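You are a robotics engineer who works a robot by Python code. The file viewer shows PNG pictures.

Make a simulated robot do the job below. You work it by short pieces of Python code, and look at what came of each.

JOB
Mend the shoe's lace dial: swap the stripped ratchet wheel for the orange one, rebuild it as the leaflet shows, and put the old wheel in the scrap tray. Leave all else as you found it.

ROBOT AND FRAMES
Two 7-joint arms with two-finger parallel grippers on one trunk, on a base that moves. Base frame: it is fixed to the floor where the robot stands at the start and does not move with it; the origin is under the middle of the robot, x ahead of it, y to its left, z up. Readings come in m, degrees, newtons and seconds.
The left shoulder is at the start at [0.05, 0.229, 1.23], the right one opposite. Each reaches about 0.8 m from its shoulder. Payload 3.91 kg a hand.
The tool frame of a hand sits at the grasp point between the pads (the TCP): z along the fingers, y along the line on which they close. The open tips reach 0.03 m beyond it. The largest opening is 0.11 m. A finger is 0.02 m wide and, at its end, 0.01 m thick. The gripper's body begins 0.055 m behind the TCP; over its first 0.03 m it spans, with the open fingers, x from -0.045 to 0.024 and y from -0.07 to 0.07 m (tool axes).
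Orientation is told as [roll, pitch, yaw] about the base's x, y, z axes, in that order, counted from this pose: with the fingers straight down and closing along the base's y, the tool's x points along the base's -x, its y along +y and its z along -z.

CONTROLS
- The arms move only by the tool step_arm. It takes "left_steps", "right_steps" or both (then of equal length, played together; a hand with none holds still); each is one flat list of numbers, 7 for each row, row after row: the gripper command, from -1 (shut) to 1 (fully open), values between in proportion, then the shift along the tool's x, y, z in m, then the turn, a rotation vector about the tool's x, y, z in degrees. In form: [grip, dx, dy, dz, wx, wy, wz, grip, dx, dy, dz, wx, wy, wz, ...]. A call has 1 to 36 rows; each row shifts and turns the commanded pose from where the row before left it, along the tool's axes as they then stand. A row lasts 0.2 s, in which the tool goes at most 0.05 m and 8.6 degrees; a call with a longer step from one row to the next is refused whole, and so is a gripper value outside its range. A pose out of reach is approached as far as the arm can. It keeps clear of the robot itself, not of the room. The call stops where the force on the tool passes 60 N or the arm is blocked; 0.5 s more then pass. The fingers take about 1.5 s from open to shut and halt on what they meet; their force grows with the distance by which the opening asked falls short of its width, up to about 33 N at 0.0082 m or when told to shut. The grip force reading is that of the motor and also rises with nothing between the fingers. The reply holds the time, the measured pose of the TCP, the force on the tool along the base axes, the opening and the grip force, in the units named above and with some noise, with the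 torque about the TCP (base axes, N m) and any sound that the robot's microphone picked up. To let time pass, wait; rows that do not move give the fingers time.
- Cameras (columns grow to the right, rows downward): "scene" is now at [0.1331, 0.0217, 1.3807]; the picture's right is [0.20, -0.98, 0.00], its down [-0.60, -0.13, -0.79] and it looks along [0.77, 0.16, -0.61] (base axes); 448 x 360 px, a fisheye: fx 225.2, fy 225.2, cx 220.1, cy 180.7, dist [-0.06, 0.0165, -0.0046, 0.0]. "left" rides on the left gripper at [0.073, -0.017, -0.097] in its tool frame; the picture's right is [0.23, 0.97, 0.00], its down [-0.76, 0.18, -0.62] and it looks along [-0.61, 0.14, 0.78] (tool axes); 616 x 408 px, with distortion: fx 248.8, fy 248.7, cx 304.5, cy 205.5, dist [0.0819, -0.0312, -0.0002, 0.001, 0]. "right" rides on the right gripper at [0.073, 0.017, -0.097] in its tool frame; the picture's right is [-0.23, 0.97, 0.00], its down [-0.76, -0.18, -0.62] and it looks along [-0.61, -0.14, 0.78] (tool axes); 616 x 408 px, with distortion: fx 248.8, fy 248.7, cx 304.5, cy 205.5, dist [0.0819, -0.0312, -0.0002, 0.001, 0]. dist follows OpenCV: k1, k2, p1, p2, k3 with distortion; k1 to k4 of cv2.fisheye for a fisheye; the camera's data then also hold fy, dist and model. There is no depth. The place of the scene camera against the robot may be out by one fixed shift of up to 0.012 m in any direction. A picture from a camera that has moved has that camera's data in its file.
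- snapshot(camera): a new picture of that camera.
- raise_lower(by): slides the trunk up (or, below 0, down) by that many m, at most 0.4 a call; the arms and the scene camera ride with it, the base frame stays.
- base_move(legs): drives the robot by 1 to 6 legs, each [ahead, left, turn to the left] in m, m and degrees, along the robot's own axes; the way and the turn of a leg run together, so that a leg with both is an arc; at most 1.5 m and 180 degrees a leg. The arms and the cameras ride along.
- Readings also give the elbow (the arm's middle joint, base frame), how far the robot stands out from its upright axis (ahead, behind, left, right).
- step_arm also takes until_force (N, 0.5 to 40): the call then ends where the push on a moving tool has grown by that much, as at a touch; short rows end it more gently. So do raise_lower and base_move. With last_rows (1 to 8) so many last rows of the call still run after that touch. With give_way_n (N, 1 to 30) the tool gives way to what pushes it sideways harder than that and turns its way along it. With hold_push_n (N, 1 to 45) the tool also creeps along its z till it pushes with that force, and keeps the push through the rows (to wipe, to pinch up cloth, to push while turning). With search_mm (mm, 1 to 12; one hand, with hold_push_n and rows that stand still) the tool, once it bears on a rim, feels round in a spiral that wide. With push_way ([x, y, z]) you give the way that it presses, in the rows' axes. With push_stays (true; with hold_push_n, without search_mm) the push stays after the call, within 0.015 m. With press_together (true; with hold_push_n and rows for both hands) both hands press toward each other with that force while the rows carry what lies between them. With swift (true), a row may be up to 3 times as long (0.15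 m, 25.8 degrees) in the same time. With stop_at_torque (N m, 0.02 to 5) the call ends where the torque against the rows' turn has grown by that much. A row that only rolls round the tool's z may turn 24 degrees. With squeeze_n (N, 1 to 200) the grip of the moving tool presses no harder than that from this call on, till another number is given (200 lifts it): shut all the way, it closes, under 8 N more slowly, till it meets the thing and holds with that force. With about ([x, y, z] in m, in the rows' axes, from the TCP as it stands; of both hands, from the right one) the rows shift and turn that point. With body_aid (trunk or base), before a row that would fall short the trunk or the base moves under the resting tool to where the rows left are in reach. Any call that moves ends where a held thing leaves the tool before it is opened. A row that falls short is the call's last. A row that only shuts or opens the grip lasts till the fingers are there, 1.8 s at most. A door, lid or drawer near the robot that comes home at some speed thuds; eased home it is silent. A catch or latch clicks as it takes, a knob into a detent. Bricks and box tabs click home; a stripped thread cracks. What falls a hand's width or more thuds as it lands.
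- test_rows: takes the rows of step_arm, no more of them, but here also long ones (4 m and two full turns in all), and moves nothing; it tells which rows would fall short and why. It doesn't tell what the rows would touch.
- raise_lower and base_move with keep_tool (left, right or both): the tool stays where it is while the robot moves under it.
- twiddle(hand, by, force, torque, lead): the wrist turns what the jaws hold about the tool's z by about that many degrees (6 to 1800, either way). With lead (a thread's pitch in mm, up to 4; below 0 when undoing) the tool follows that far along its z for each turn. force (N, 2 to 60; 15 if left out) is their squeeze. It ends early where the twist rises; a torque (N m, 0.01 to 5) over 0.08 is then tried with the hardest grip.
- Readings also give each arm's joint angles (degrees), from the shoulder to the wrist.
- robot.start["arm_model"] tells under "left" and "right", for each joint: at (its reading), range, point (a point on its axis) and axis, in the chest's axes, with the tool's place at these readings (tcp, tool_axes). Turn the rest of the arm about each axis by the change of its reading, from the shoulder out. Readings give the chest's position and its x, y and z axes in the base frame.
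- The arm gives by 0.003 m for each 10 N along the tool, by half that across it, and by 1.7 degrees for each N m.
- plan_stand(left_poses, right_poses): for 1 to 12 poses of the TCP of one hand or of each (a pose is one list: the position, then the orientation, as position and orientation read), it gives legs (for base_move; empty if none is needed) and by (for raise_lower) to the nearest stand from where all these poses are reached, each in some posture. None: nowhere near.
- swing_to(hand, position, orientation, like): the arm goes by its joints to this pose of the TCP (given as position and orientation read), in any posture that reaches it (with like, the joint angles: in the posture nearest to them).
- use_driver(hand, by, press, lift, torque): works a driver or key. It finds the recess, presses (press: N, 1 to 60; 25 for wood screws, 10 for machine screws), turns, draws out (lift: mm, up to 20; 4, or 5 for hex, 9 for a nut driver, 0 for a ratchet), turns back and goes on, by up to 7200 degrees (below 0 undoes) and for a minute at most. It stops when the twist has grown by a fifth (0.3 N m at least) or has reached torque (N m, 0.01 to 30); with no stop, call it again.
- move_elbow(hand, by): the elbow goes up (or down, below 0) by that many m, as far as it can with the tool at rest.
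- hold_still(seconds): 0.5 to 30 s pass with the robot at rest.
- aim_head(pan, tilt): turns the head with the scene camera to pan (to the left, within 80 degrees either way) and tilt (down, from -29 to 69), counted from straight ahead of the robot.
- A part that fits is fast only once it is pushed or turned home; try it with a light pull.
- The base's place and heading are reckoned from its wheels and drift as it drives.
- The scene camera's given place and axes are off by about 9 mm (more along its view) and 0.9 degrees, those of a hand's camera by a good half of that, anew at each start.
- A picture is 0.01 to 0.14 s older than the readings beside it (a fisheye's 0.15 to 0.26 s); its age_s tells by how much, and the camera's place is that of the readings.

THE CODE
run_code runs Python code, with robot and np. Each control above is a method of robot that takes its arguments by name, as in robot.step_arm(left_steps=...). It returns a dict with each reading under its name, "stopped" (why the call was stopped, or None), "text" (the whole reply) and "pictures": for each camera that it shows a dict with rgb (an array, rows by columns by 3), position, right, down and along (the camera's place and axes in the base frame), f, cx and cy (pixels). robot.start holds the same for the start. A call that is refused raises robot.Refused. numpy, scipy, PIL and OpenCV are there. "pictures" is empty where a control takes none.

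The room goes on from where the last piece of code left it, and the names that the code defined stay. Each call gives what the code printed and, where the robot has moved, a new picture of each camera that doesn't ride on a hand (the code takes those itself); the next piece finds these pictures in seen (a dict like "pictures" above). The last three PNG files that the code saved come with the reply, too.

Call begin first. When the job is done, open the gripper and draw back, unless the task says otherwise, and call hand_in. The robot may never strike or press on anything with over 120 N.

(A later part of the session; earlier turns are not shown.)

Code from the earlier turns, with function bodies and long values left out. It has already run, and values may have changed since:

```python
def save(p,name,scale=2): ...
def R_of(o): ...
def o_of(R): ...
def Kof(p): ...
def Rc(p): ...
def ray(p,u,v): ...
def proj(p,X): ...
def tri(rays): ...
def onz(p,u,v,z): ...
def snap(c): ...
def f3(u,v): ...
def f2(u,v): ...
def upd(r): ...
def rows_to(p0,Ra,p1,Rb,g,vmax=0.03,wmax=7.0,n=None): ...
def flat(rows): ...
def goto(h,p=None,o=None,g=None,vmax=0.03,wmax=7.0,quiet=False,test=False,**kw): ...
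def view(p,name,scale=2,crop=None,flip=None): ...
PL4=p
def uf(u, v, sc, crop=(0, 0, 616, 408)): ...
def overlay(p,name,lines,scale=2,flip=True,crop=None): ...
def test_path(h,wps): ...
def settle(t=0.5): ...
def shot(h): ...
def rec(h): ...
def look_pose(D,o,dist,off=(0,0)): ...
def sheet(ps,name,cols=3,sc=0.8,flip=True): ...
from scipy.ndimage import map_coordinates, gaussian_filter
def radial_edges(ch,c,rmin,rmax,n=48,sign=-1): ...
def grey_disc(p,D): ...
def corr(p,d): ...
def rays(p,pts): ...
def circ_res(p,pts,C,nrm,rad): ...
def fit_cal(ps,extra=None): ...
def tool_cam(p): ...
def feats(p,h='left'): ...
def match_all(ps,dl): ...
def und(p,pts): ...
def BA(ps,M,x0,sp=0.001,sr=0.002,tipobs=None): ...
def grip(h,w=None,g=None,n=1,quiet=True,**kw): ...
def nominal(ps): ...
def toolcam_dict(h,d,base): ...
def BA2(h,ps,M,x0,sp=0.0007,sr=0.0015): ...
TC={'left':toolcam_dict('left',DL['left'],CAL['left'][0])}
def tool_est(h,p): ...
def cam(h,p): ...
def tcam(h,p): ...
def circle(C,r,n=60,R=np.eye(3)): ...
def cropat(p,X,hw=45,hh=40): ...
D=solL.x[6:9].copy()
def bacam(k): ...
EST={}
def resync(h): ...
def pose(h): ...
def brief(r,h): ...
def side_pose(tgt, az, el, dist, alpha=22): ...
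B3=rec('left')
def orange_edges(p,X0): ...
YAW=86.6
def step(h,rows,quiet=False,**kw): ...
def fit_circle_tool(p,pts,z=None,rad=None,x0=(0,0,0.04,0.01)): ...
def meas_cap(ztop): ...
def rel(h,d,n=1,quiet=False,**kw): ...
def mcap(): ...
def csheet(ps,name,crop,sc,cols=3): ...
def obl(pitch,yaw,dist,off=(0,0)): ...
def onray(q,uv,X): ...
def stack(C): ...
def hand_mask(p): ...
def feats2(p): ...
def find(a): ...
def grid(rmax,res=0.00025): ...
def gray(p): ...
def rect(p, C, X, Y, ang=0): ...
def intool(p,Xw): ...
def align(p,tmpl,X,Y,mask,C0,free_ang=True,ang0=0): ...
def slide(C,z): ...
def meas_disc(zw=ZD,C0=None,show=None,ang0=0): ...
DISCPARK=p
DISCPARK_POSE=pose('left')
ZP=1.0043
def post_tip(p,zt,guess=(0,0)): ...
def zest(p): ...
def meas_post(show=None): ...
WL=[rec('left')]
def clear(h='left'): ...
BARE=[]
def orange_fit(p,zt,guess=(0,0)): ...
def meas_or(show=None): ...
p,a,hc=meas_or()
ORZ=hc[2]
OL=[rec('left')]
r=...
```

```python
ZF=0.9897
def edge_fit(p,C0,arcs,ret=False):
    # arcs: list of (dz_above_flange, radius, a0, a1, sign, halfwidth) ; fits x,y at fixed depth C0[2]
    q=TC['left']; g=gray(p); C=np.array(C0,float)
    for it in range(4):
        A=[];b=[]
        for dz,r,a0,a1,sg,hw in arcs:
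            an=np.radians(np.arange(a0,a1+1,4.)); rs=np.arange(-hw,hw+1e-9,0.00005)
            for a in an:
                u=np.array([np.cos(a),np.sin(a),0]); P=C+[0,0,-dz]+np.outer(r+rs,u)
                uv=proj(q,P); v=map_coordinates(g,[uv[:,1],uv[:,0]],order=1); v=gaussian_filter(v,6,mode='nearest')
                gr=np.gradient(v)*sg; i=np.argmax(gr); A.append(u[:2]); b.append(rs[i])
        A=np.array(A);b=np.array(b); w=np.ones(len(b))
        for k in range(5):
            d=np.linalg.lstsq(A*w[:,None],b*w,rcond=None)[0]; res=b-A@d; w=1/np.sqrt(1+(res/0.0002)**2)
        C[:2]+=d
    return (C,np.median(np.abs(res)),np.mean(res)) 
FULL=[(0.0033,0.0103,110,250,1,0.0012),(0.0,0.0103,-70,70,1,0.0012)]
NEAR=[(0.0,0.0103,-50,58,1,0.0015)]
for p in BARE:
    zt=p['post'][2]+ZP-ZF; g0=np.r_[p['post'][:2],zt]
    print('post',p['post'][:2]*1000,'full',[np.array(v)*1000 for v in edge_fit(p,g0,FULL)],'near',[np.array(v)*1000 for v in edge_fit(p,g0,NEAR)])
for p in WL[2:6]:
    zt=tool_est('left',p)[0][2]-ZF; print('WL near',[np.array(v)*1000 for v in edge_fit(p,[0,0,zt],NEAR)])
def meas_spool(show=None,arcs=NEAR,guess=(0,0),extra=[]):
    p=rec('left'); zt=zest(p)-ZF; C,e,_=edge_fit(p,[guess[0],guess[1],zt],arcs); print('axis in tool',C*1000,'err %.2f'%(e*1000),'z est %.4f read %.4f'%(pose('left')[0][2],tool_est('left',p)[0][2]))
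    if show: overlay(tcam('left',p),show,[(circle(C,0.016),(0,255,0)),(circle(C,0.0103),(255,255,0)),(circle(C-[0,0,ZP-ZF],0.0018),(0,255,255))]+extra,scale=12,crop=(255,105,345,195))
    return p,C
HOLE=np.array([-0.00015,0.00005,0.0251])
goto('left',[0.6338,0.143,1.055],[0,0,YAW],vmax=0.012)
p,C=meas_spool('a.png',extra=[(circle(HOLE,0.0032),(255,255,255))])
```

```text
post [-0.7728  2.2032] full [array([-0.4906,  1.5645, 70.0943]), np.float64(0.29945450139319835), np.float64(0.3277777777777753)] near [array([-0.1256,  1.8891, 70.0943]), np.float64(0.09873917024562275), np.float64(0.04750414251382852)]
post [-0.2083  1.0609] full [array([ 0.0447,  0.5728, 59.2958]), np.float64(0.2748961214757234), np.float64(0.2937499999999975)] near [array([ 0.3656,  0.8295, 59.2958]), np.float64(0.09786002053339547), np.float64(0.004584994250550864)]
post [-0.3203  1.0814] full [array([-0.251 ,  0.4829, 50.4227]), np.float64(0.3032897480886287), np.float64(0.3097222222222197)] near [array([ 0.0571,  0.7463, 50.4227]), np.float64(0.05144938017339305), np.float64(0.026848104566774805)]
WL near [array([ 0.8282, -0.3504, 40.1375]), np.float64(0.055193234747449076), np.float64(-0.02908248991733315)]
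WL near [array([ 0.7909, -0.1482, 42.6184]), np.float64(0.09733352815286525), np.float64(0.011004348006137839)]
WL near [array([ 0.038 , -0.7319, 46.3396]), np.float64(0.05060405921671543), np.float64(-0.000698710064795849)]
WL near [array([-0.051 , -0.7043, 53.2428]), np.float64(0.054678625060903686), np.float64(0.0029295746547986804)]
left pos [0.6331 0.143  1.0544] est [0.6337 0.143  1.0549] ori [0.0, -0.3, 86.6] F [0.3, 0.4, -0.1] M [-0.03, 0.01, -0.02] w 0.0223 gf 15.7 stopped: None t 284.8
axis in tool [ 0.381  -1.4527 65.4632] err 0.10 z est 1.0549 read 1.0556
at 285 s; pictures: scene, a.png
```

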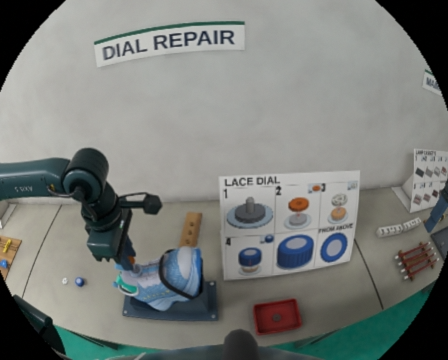

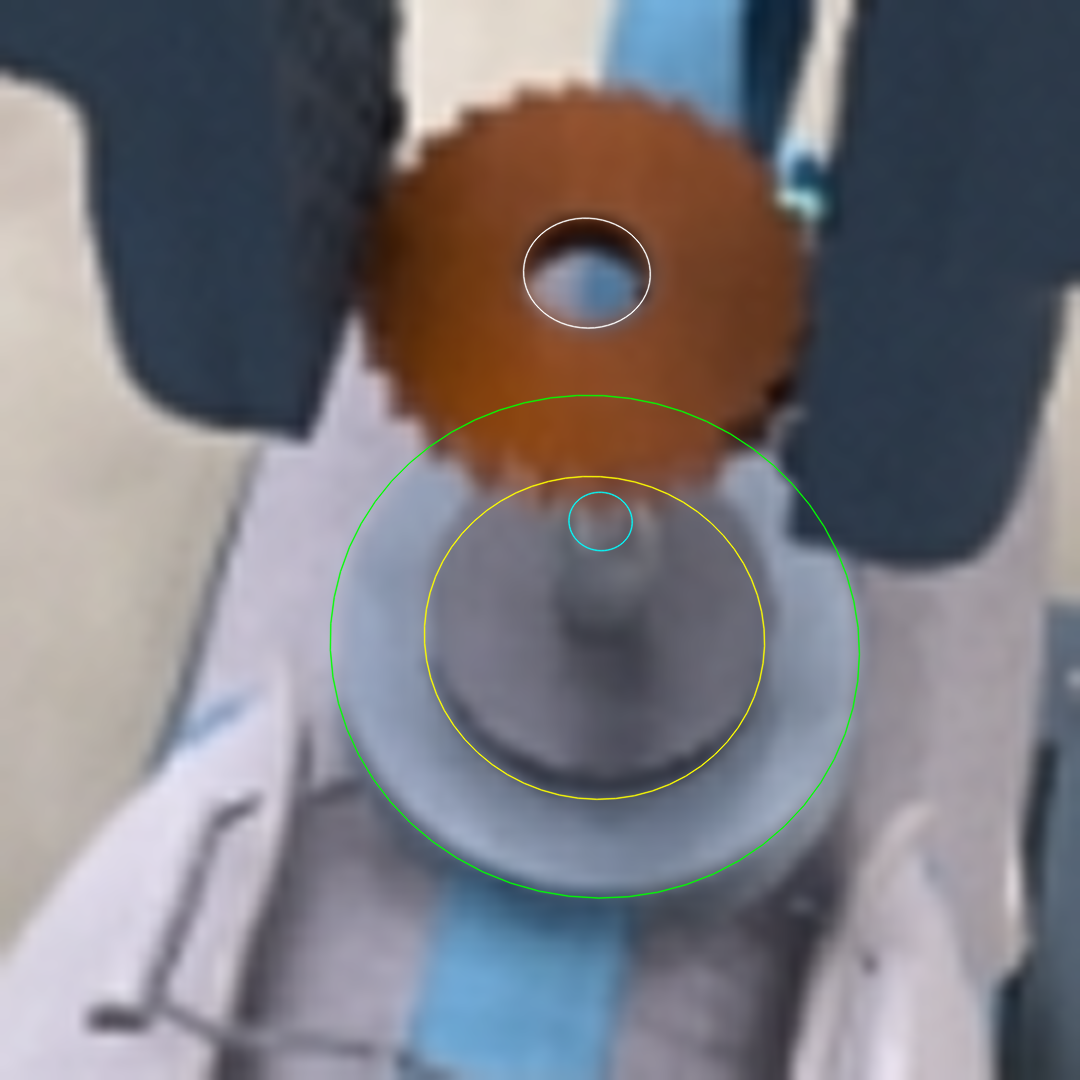

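```python
NEAR=[(0.0,0.0106,-50,58,1,0.0015)]
for p_ in BARE:
    zt=p_['post'][2]+ZP-ZF; print(edge_fit(p_,np.r_[p_['post'][:2],zt],NEAR)[0]*1000)
p,C=meas_spool(arcs=NEAR)
rel('left',[C[0]-HOLE[0],C[1]-HOLE[1],C[2]-0.052],n=3,until_force=3)
p,C=meas_spool(arcs=NEAR)
rel('left',[C[0]-HOLE[0],C[1]-HOLE[1],C[2]-0.0455],n=3,until_force=3)
p,C=meas_spool('a.png',arcs=NEAR,extra=[(circle(HOLE,0.0032),(255,255,255))])
```

```text
[-0.436   1.7892 70.0943]
[ 0.0219  0.7965 59.2958]
[-0.269   0.7181 50.4227]
axis in tool [ 0.1088 -1.4418 65.5027] err 0.07 z est 1.0549 read 1.0557
left pos [0.6349 0.1438 1.0417] est [0.6351 0.1429 1.0414] ori [-0.1, -0.3, 86.7] F [-0.6, -1.1, -0.6] M [0.0, 0.02, 0.01] w 0.0223 gf 15.2 stopped: None t 286.7
axis in tool [ 0.9616  0.2634 52.008 ] err 0.10 z est 1.0414 read 1.0421
left pos [0.6348 0.1413 1.0335] est [0.6348 0.1417 1.0347] ori [-0.1, -0.3, 86.7] F [-0.2, -0.2, -0.3] M [0.02, 0.0, 0.01] w 0.0223 gf 15.7 stopped: None t 288.2
axis in tool [-0.9175  0.1965 44.7423] err 0.05 z est 1.0347 read 1.0341
at 289 s; pictures: scene, a.png
```

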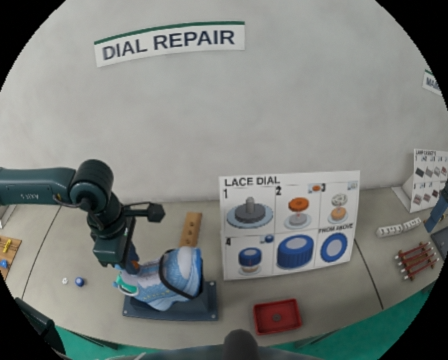

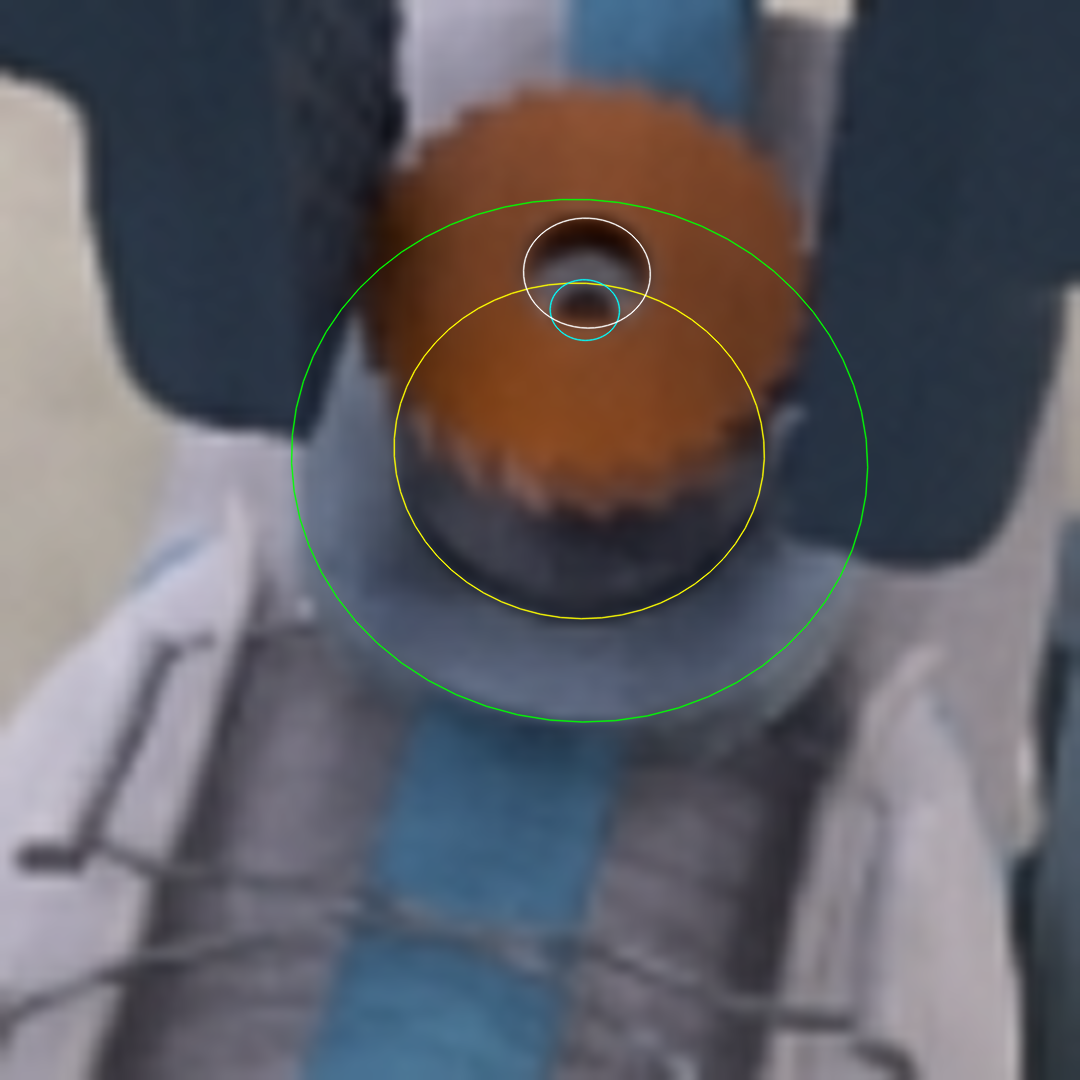

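```python
rel('left',[-0.0006,0.0001,0],n=1)
p,C=meas_spool(arcs=NEAR); INS=[p]
for i in range(3):
    r=rel('left',[0,0,0.002],n=3,until_force=3)
    p,C=meas_spool(arcs=NEAR); INS.append(p)
    if r['stopped']: break
csheet(INS,'a.png',(260,115,340,195),8,cols=2)
```

```text
left pos [0.6348 0.1413 1.0337] est [0.6348 0.1422 1.0345] ori [-0.1, -0.3, 86.7] F [0.1, 0.7, -0.7] M [0.0, -0.01, 0.01] w 0.0223 gf 15.8 stopped: None t 289.0
axis in tool [-0.8574  0.2076 44.6859] err 0.05 z est 1.0345 read 1.0342
left pos [0.6344 0.1429 1.0334] est [0.6347 0.1423 1.0327] ori [-0.1, -0.3, 86.7] F [0.4, -0.1, -0.6] M [-0.01, -0.01, 0.0] w 0.0223 gf 16.0 stopped: None t 290.5
axis in tool [-0.1606  0.4211 42.9813] err 0.05 z est 1.0327 read 1.0327
left pos [0.6342 0.1442 1.0311] est [0.6346 0.1426 1.0307] ori [-0.1, -0.3, 86.7] F [-0.1, -0.4, 0.3] M [0.02, 0.03, -0.03] w 0.0223 gf 15.9 stopped: None t 291.9
axis in tool [-0.2215  0.3114 40.833 ] err 0.09 z est 1.0307 read 1.0302
left pos [0.6341 0.1428 1.0287] est [0.6345 0.1426 1.0287] ori [0.0, -0.3, 86.5] F [0.4, -0.3, -0.2] M [0.0, 0.04, 0.01] w 0.0223 gf 16.0 stopped: None t 293.2
axis in tool [-0.3115  0.0904 39.0797] err 0.09 z est 1.0287 read 1.0289
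at 294 s; pictures: scene, a.png
```

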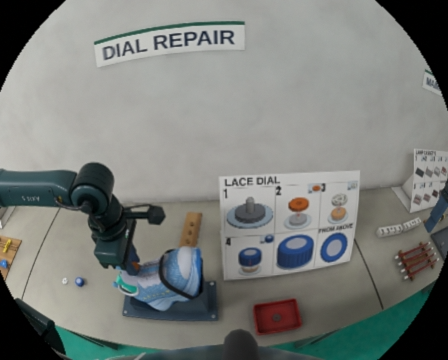

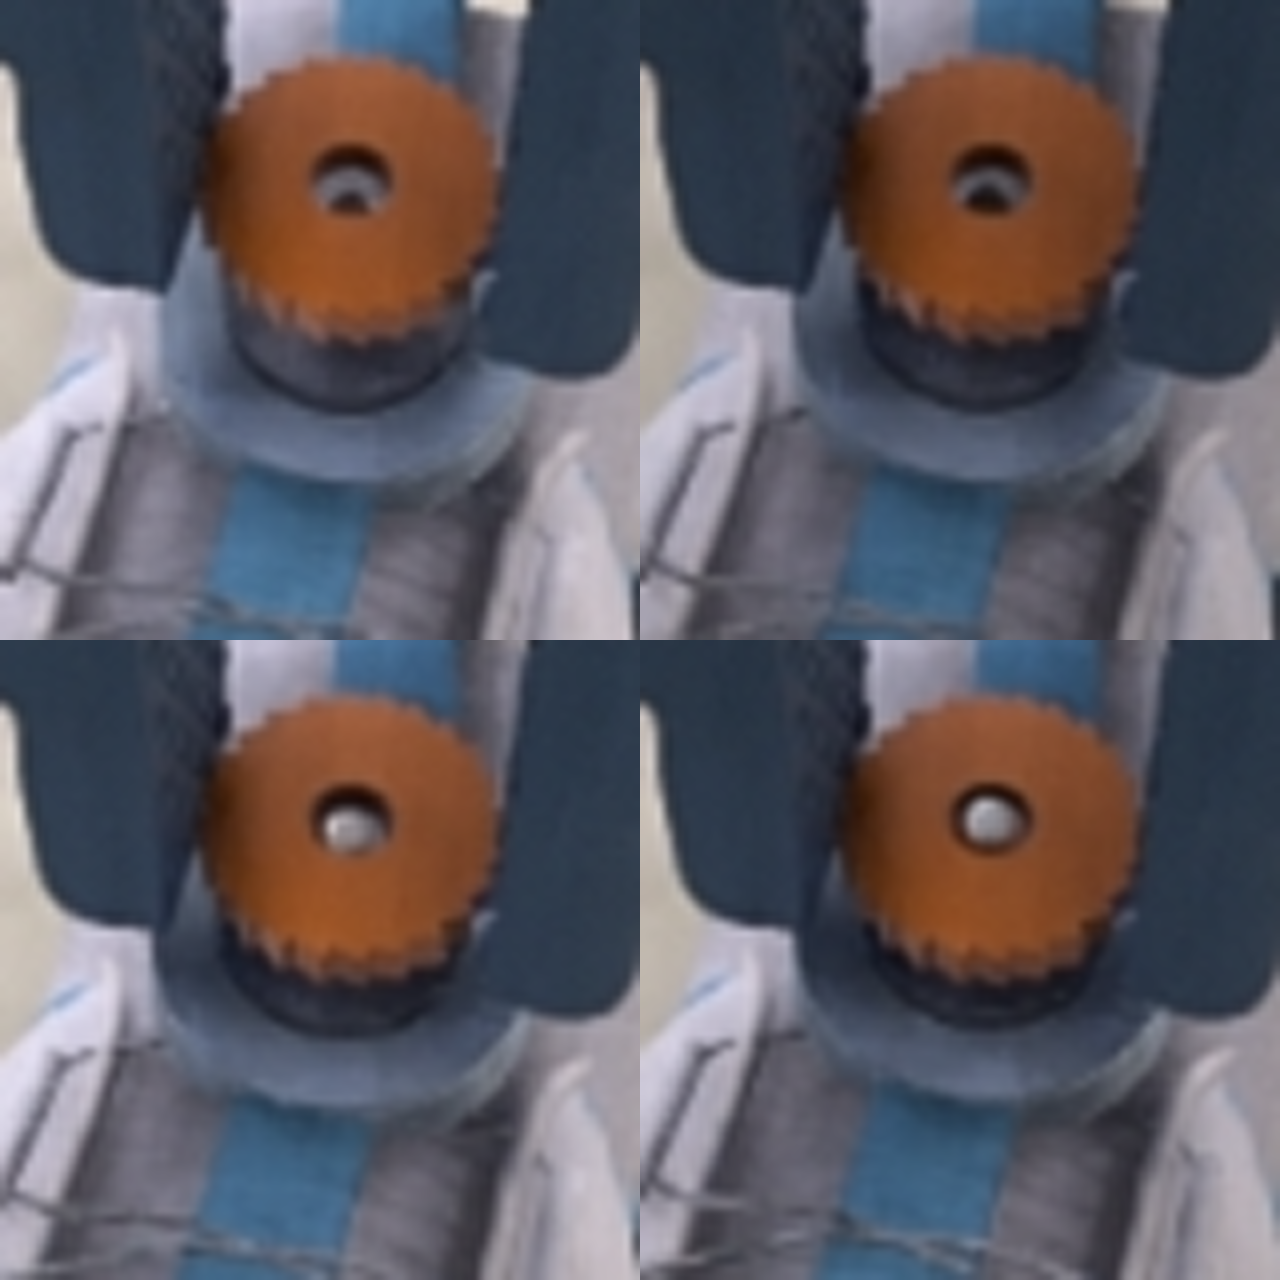

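```python
r=rel('left',[0,0,0.009],n=14,until_force=3.5)
r=settle(1); brief(r,'left')
p=rec('left'); SEATW=p; print(tool_est('left',p)[0]); csheet([WL[0],p],'a.png',(260,115,340,195),8,cols=2)
```

```text
left pos [0.6327 0.1419 1.022 ] est [0.6327 0.1419 1.022 ] ori [-0.1, -0.2, 86.7] F [-0.9, 0.5, 0.1] M [0.01, 0.04, 0.01] w 0.0223 gf 15.7 stopped: stopped in row 14 (left hand): the force on the tool changed by as much as was asked; the commanded pose now lies on the row's line, as far along as the tool got t 297.2
    ["stopped in row 14 (left hand): the force on the tool changed by as much as was asked; the commanded pose now lies on the row's line, as far along as the tool got"]
left pos [0.6327 0.1419 1.022 ] est [0.6327 0.1419 1.022 ] ori [-0.1, -0.2, 86.7] F [-0.7, -0.5, -0.1] M [0.02, -0.02, -0.02] w 0.0223 gf 15.4 stopped: None t 298.2
[0.6339 0.1417 1.0221]
at 299 s; pictures: scene, a.png
```

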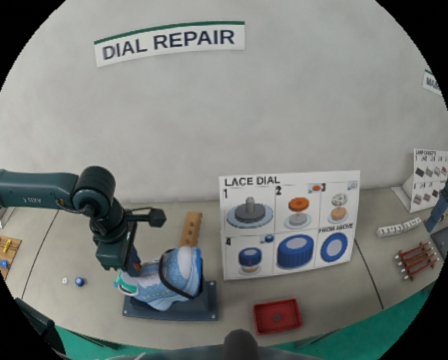

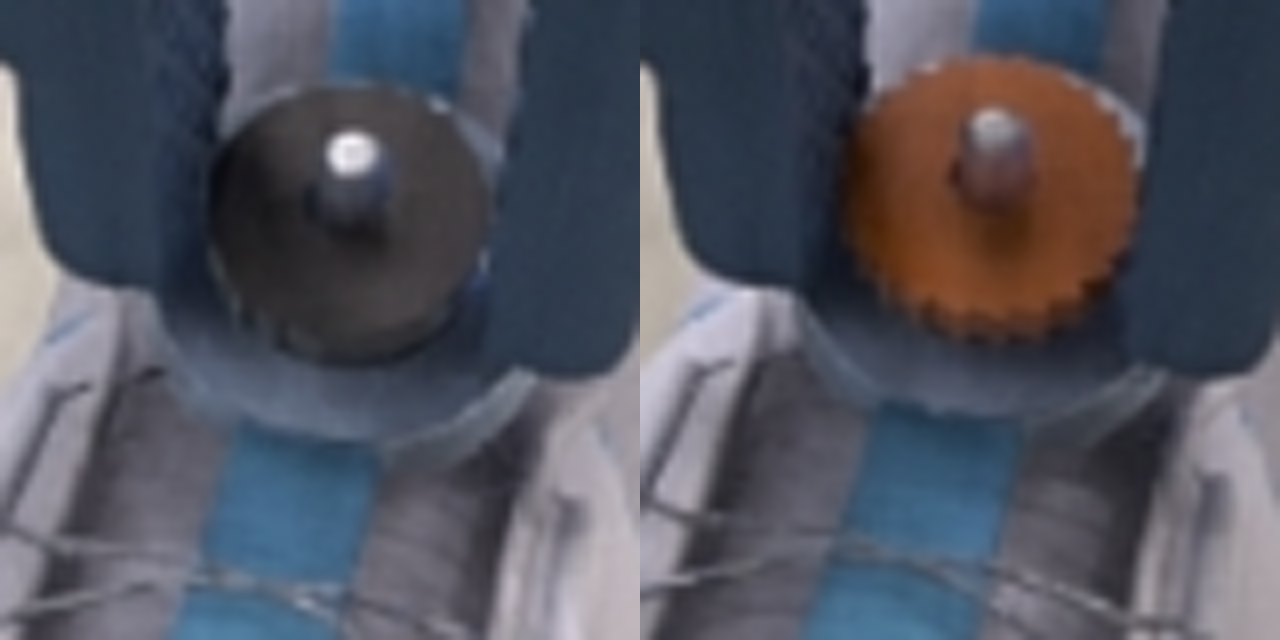

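```python
grip('left',0.036,n=2,quiet=False)
rel('left',[0,0,-0.018],n=4)
ONP=[]
p=rec('left'); ONP.append(p); zt=zest(p)-0.9975; a,_=orange_fit(p,zt); p['ax']=a; view(p,'a.png',10,crop=(255,105,345,195),flip=True)
rel('left',[0,0,-0.012],n=2)
p=rec('left'); ONP.append(p); zt=zest(p)-0.9975; a,_=orange_fit(p,zt); p['ax']=a
goto('left',[D[0],D[1],1.09],[0,0,YAW],quiet=True)
dp=DISCPARK_POSE[0]
goto('left',[dp[0],dp[1],1.09],[0,0,YAW],quiet=True)
goto('left',[dp[0],dp[1],0.88],[0,0,YAW],quiet=True)
goto('left',[dp[0],dp[1],0.848],[0,0,YAW],vmax=0.008)
def disc_fit(p,zt,guess=(0,0),rad=None):
    q=TC['left']; g=gray(p); c=proj(q,[guess[0],guess[1],zt])[0]
    sc_=249/np.linalg.norm(np.array([0,0,zt])-q['position'])
    gs=gaussian_filter(g,2); yy,xx=np.mgrid[:408,:616]; v,u=np.unravel_index(np.argmin(np.where(np.hypot(xx-c[0],yy-c[1])<7,gs,999)),g.shape)
    inner=radial_edges(g,(u,v),0.0015*sc_,0.0055*sc_,n=36,sign=1)
    hc,sh=fit_circle_tool(p,inner,z=zt,x0=(0,0,zt,0.003))
    outer=radial_edges(g,proj(q,hc[:3])[0],0.0098*sc_,0.0135*sc_,n=90)
    a,sa=fit_circle_tool(p,outer,z=zt); b,sb=fit_circle_tool(p,outer,rad=rad or 0.012)
    print('hole',hc*1000,'%.2f'%sh,'| outer',a*1000,'%.2f'%sa,'| by size',b*1000)
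    return hc,a,b
print('parked ref'); disc_fit(DISCPARK,0.0262)
p=rec('left'); ZDT=0.8043; hc,a,b=disc_fit(p,zest(p)-ZDT)
overlay(tcam('left',p),'b.png',[(circle(a[:3],a[3]),(0,0,255)),(circle(hc[:3],hc[3]),(0,255,0))],scale=9,crop=(235,110,365,215))
```

```text
left pos [0.6328 0.1419 1.022 ] est [0.6327 0.1419 1.022 ] ori [-0.1, -0.2, 86.7] F [1.1, 0.3, -0.7] M [-0.01, 0.03, 0.06] w 0.0365 gf 0.0 stopped: None t 299.6
left pos [0.634  0.1424 1.0397] est [0.6333 0.1421 1.0398] ori [-0.1, -0.3, 86.6] F [-0.4, 0.0, -0.6] M [-0.04, -0.02, -0.02] w 0.0365 gf 0.1 stopped: None t 300.6
outer [-0.9483 -0.0278 42.0342 11.6437] 0.9 | by size [ 0.0188 -0.1824 40.2132 11.5   ] | hole [-0.5074  0.4054 42.0342  3.2753] 0.9
left pos [0.6347 0.1421 1.0508] est [0.6338 0.1421 1.0515] ori [0.0, -0.2, 86.7] F [0.0, -0.3, -0.3] M [0.0, -0.02, 0.02] w 0.0365 gf 0.0 stopped: None t 301.8
outer [-0.8637 -0.0117 53.6469 11.6706] 0.92 | by size [ 0.281  -0.1951 51.3194 11.5   ] | hole [-0.9099  0.4333 53.6469  3.5699] 0.78
left pos [0.6812 0.4912 0.8477] est [0.6797 0.4908 0.8479] ori [0.0, 0.1, 86.7] F [0.5, 0.3, -0.3] M [-0.02, -0.01, -0.02] w 0.0365 gf 0.1 stopped: None t 309.3
parked ref
hole [-0.2983 -0.0366 26.2     3.066 ] 0.06 | outer [-0.2692 -0.0564 26.2    11.8673] 0.64 | by size [-1.1383  0.0834 27.6736 12.    ]
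hole [-0.2832  1.781  43.6884  3.0541] 0.08 | outer [-0.316   1.79   43.6884 11.9201] 0.22 | by size [-0.8371  1.8862 44.6886 12.    ]
at 310 s; pictures: scene, a.png, b.png
```

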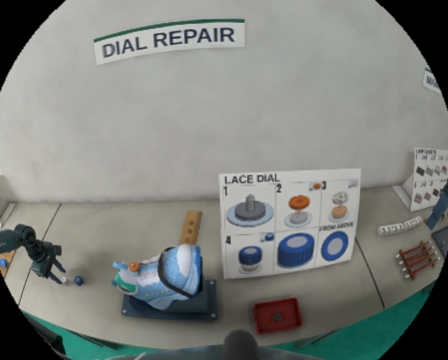

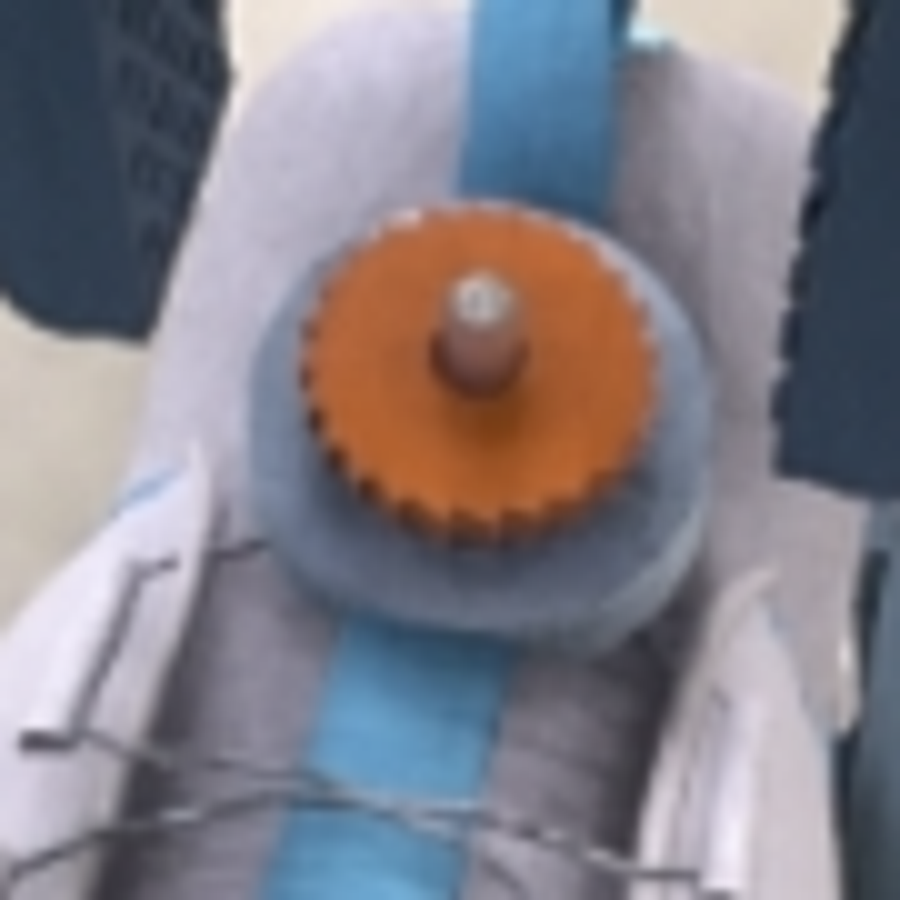

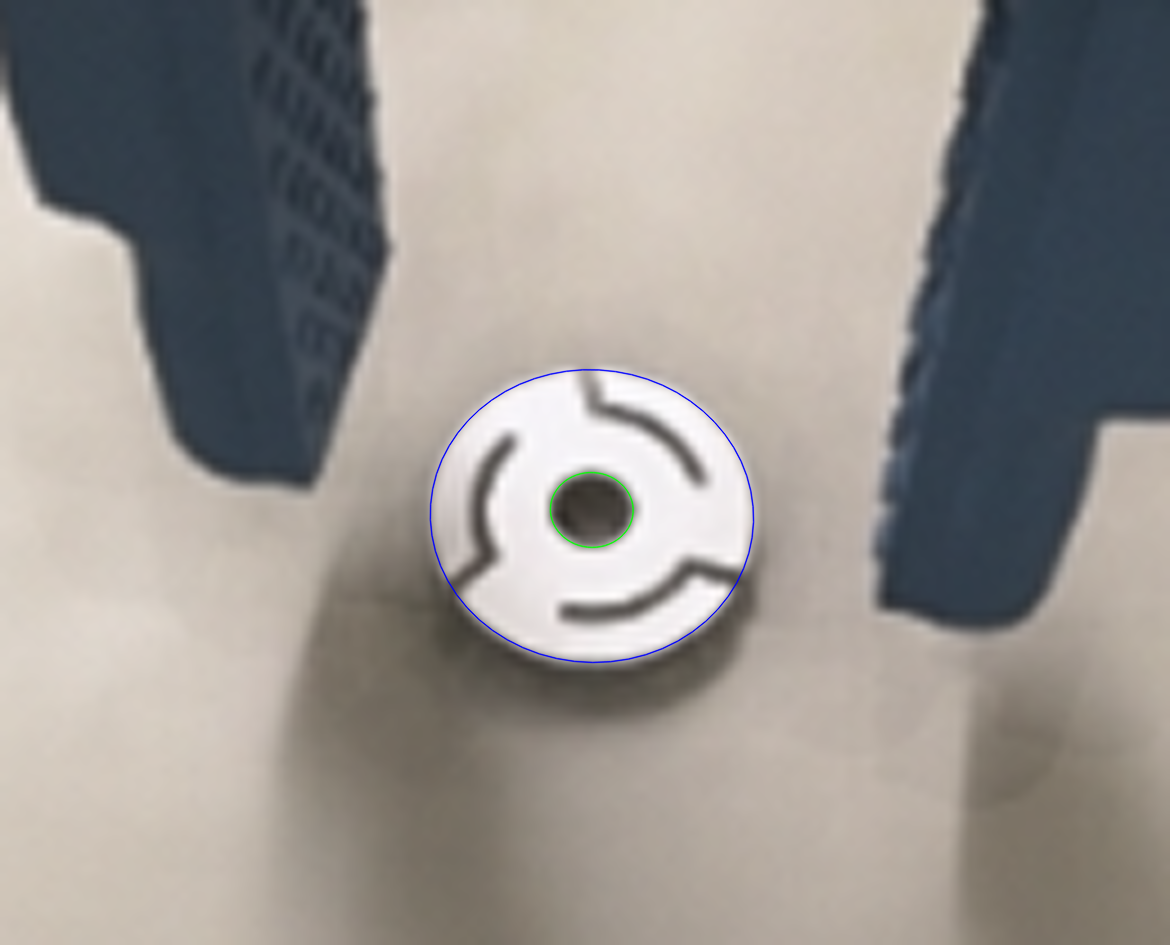

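```python
rel('left',[hc[0]+0.0001,hc[1],0.013],n=3,until_force=3)
p=rec('left'); hc,a,b=disc_fit(p,zest(p)-ZDT)
rel('left',[hc[0],hc[1],0.0015],n=1,until_force=3)
r=rel('left',[0,0,0.006],n=10,until_force=2.0)
p=rec('left'); hc,a,b=disc_fit(p,0.0262); print(tool_est('left',p)[0])
csheet([DISCPARK,p],'a.png',(240,115,360,205),6,cols=2)
```

```text
left pos [0.6786 0.49   0.835 ] est [0.6781 0.4908 0.8349] ori [-0.1, 0.1, 86.7] F [0.2, 0.0, -0.1] M [0.0, 0.0, -0.01] w 0.0365 gf 0.1 stopped: None t 310.9
hole [ 0.4153 -0.9849 30.8001  3.0478] 0.11 | outer [ 0.4669 -1.0038 30.8001 11.8309] 0.32 | by size [-0.6336 -0.8385 32.7496 12.    ]
left pos [0.6794 0.4902 0.833 ] est [0.6791 0.4903 0.8333] ori [-0.1, 0.1, 86.7] F [-0.2, -0.6, 0.1] M [-0.04, 0.0, 0.02] w 0.0365 gf 0.1 stopped: None t 312.0
left pos [0.6798 0.4893 0.8302] est [0.6798 0.4893 0.8302] ori [-0.1, 0.1, 86.7] F [-0.5, 0.6, 0.0] M [-0.02, 0.0, 0.0] w 0.0365 gf 0.1 stopped: stopped in row 9 (left hand): the force on the tool changed by as much as was asked; the commanded pose now lies on the row's line, as far along as the tool got t 314.4
    ["stopped in row 9 (left hand): the force on the tool changed by as much as was asked; the commanded pose now lies on the row's line, as far along as the tool got"]
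hole [-1.2332  0.4103 26.2     3.0603] 0.11 | outer [-1.2253  0.4811 26.2    11.9519] 0.12 | by size [-1.5419  0.5336 26.7301 12.    ]
[0.6796 0.4898 0.8296]
at 315 s; pictures: scene, a.png
```

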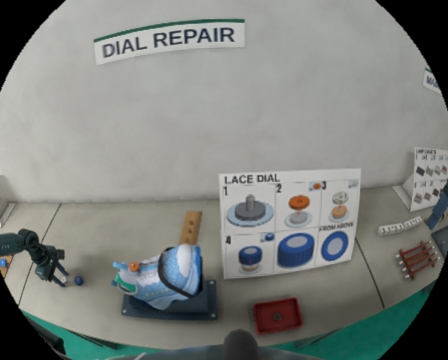

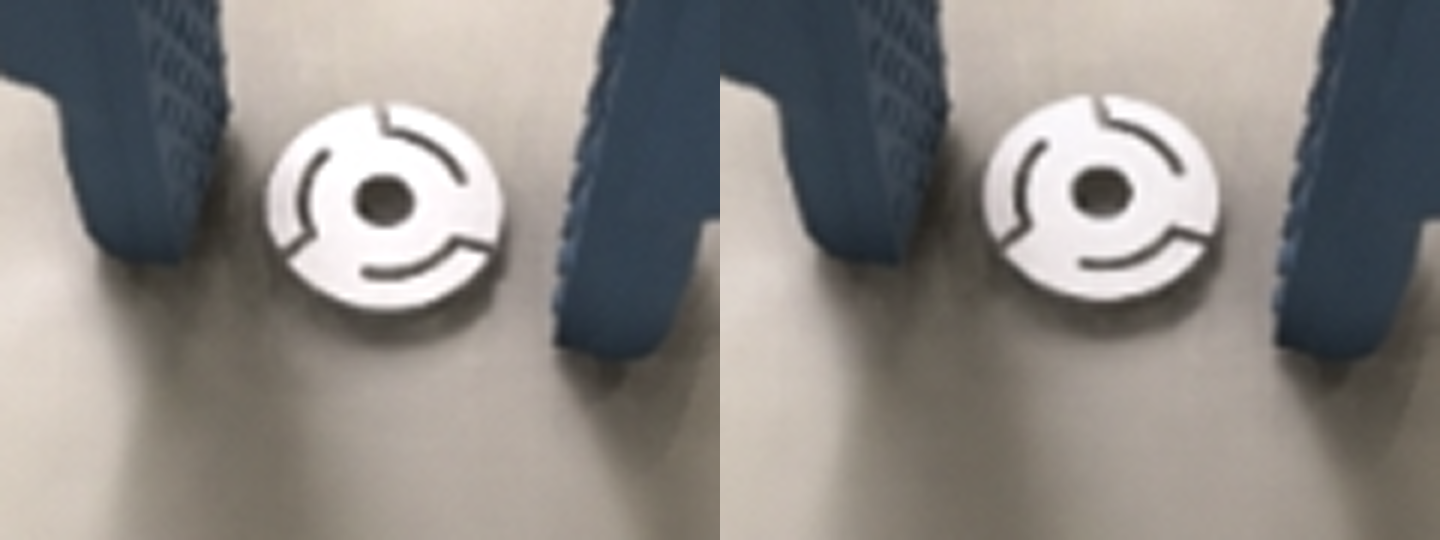

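```python
r=grip('left',g=-1,n=2,quiet=False,squeeze_n=16)
r=settle(1.0); brief(r,'left')
p=rec('left'); hc,a,b=disc_fit(p,0.0261); HOLE2=hc[:3].copy(); DH0=p
rel('left',[0,0,-0.02],n=4)
p1=rec('left')
goto('left',[dp[0],dp[1],1.09],[0,0,YAW],quiet=True,vmax=0.02)
goto('left',[0.6345,0.1425,1.09],[0,0,YAW],quiet=True,vmax=0.02)
goto('left',[0.6343,0.1418,1.06],[0,0,YAW],vmax=0.01)
p2=rec('left'); csheet([p,p1],'a.png',(260,115,340,195),7,cols=2)
zt=zest(p2)-0.9975; Cw=intool(p2,[0.6343,0.1428,0.9975])
overlay(tcam('left',p2),'b.png',[(circle(Cw,0.0115),(0,0,255)),(circle(HOLE2,0.0031),(0,255,0)),(circle(HOLE2,0.012),(0,255,0))],scale=11,crop=(255,95,345,195))
```

```text
left pos [0.6797 0.4895 0.8302] est [0.6798 0.4893 0.8302] ori [-0.1, 0.1, 86.7] F [-0.1, 0.2, -0.7] M [-0.02, 0.0, 0.0] w 0.0221 gf 15.6 stopped: None t 316.4
left pos [0.6798 0.4894 0.8302] est [0.6798 0.4893 0.8302] ori [-0.1, 0.1, 86.7] F [0.4, 0.7, -0.1] M [0.0, -0.03, 0.0] w 0.0221 gf 15.4 stopped: None t 317.4
hole [-1.1362  0.0665 26.1     3.062 ] 0.08 | outer [-1.1437  0.1189 26.1    11.9249] 1.05 | by size [-1.6386  0.1988 26.9292 12.    ]
left pos [0.6787 0.4905 0.8501] est [0.6792 0.4899 0.8501] ori [-0.1, 0.1, 86.7] F [0.2, 0.5, -0.1] M [-0.02, -0.02, -0.01] w 0.0221 gf 16.1 stopped: None t 319.1
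left pos [0.6354 0.1421 1.0608] est [0.6347 0.1419 1.0603] ori [0.0, 0.1, 86.7] F [0.2, 0.7, 0.7] M [-0.02, -0.02, 0.05] w 0.0221 gf 15.4 stopped: None t 327.5
at 328 s; pictures: scene, a.png, b.png
```

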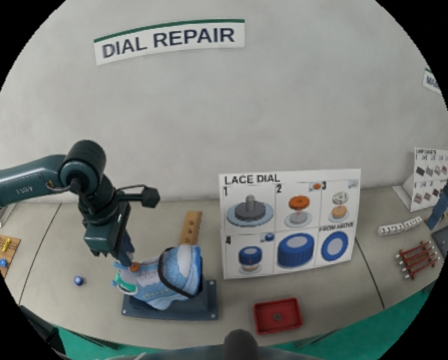

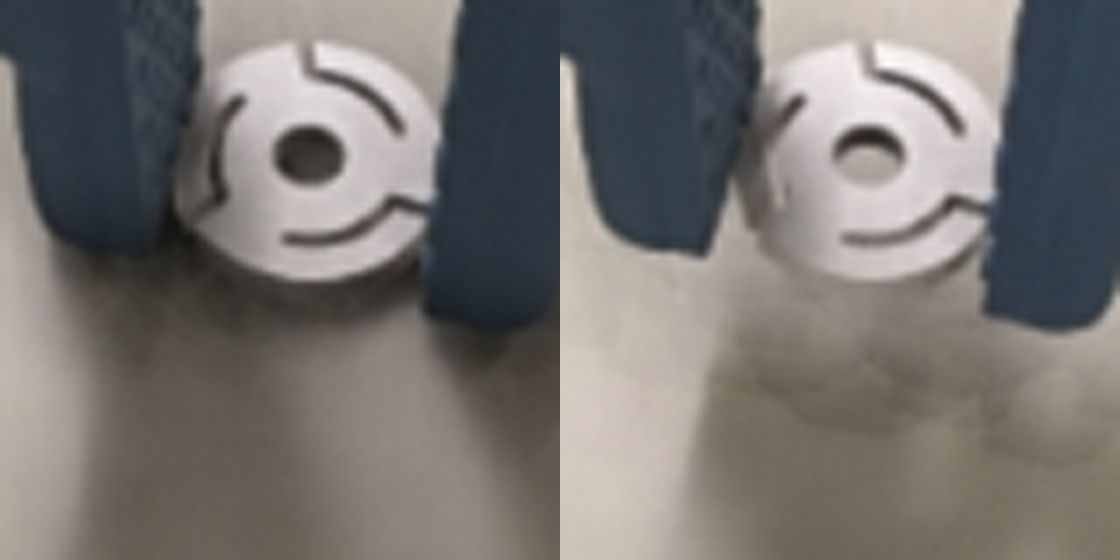

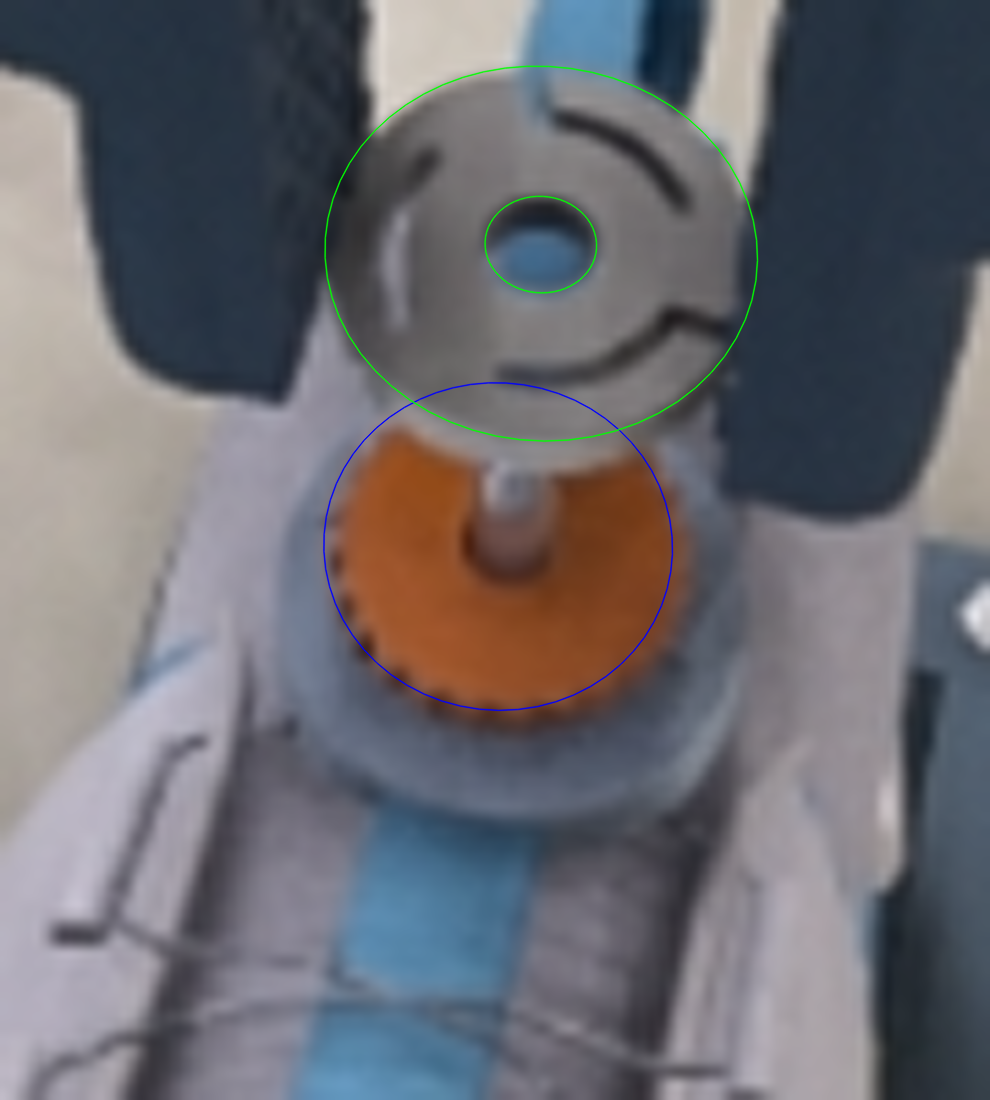

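```python
def orange_near(p,zt,guess=(0,0),rad=0.0115,a0=-55,a1=60):
    img=np.asarray(p['rgb']).astype(float)
    pp=dict(p); pp['g']=-gaussian_filter((img[...,0]-img[...,2]),0.7)
    return edge_fit(pp,[guess[0],guess[1],zt],[(0.0,rad,a0,a1,1,0.002)])
ZWB=0.9935
for p_ in ONP+[p2]:
    z_=tool_est('left',p_)[0][2]; g_=intool(p_,[0.6343,0.1428,ZP])
    pt=post_tip(p_,z_-ZP,g_[:2]); on=orange_near(p_,z_-ZWB,g_[:2])
    print('post',pt*1000,'near',on[0]*1000,'%.2f %.2f'%(on[1]*1000,on[2]*1000))
# seated-in-hand reference: true axis ~ HOLE
print('seated',orange_near(SEATW,0.0291)[0]*1000, 'in hand',orange_near(INS[0],0.0291)[0]*1000)
```

```text
post [-0.674   0.4348 34.7632] near [-1.623   0.46   45.5632] 0.10 0.01
post [-0.3661  0.5293 46.3389] near [-1.4611  0.4396 57.1389] 0.14 0.03
post [-3.195   2.3511 56.6604] near [-1.9834  1.3095 67.4604] 0.10 0.03
seated [-1.5526 -0.071  29.1   ] in hand [-1.5014 -0.0765 29.1   ]
at 328 s; pictures: none, as the robot has not moved
```

```python
def meas_ax(show=None):
    p=rec('left'); z_=zest(p); C,e,_=orange_near(p,z_-ZWB,(-0.002,0)); C=C+[0.0011,0.00005,0]; C[2]=z_-ZP
    print('axis at post tip in tool',C*1000,'err %.2f'%(e*1000),'z est %.4f read %.4f'%(pose('left')[0][2],tool_est('left',p)[0][2]))
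    if show: overlay(tcam('left',p),show,[(circle(C,0.0018),(0,255,255)),(circle(HOLE2,0.0031),(0,255,0)),(circle(C+[0,0,ZP-ZF],0.016),(0,255,0))],scale=12,crop=(255,105,345,195))
    return p,C
p,C=meas_ax()
rel('left',[C[0]-HOLE2[0],C[1]-HOLE2[1],C[2]-0.038],n=4,until_force=3)
p,C=meas_ax()
rel('left',[0.7*(C[0]-HOLE2[0]),0.7*(C[1]-HOLE2[1]),C[2]-0.0318],n=3,until_force=3)
p,C=meas_ax('a.png')
```

```text
axis at post tip in tool [-0.6406  1.3487 56.2669] err 0.09 z est 1.0603 read 1.0610
left pos [0.6327 0.1418 1.0407] est [0.6332 0.1416 1.0417] ori [0.0, 0.1, 86.7] F [-0.6, -0.3, 0.5] M [0.04, 0.01, 0.02] w 0.0221 gf 15.9 stopped: None t 329.7
axis at post tip in tool [-0.6239 -0.7769 36.9662] err 0.10 z est 1.0417 read 1.0407
left pos [0.6347 0.1417 1.0363] est [0.634  0.1413 1.0364] ori [-0.1, 0.1, 86.7] F [-0.2, -0.3, -0.8] M [0.01, -0.02, 0.01] w 0.0221 gf 15.4 stopped: None t 331.2
axis at post tip in tool [-0.3264  0.0363 31.8663] err 0.05 z est 1.0364 read 1.0357
at 332 s; pictures: scene, a.png
```

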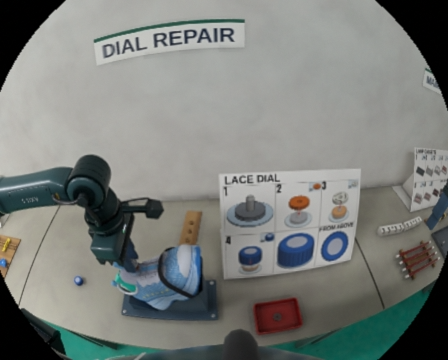

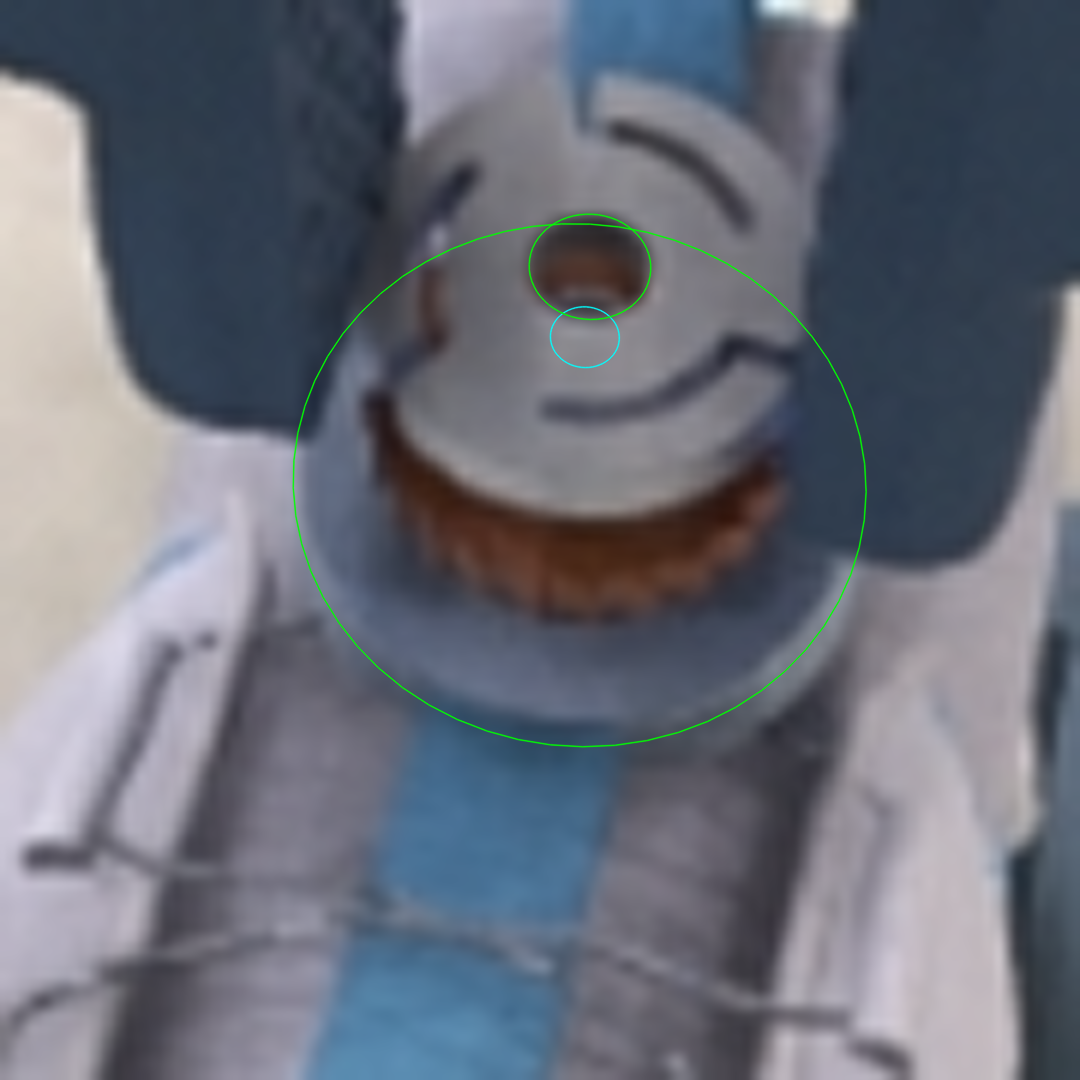

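```python
INS2=[p]
for i in range(3):
    r=rel('left',[0,0,0.002],n=3,until_force=3)
    p,C=meas_ax(); INS2.append(p)
    if r['stopped']: break
csheet(INS2,'a.png',(260,115,340,195),8,cols=2)
```

```text
left pos [0.6347 0.1409 1.0347] est [0.6341 0.1412 1.0345] ori [-0.1, 0.1, 86.7] F [0.0, 0.5, 0.3] M [0.01, 0.0, 0.01] w 0.0221 gf 15.6 stopped: None t 332.6
axis at post tip in tool [-0.4677  0.0397 30.0323] err 0.04 z est 1.0345 read 1.0341
left pos [0.6348 0.1404 1.0326] est [0.6342 0.1411 1.0325] ori [-0.1, 0.1, 86.7] F [-0.8, 0.3, -0.9] M [0.03, -0.01, 0.05] w 0.0221 gf 15.4 stopped: None t 334.0
axis at post tip in tool [-0.2391  0.1665 27.9009] err 0.09 z est 1.0325 read 1.0317
left pos [0.6351 0.1409 1.0301] est [0.6344 0.141  1.0304] ori [-0.1, 0.1, 86.7] F [-0.1, 1.5, -0.3] M [0.0, -0.01, -0.02] w 0.0221 gf 15.6 stopped: None t 335.4
axis at post tip in tool [-0.2193  0.2042 26.0579] err 0.06 z est 1.0304 read 1.0302
at 336 s; pictures: scene, a.png
```

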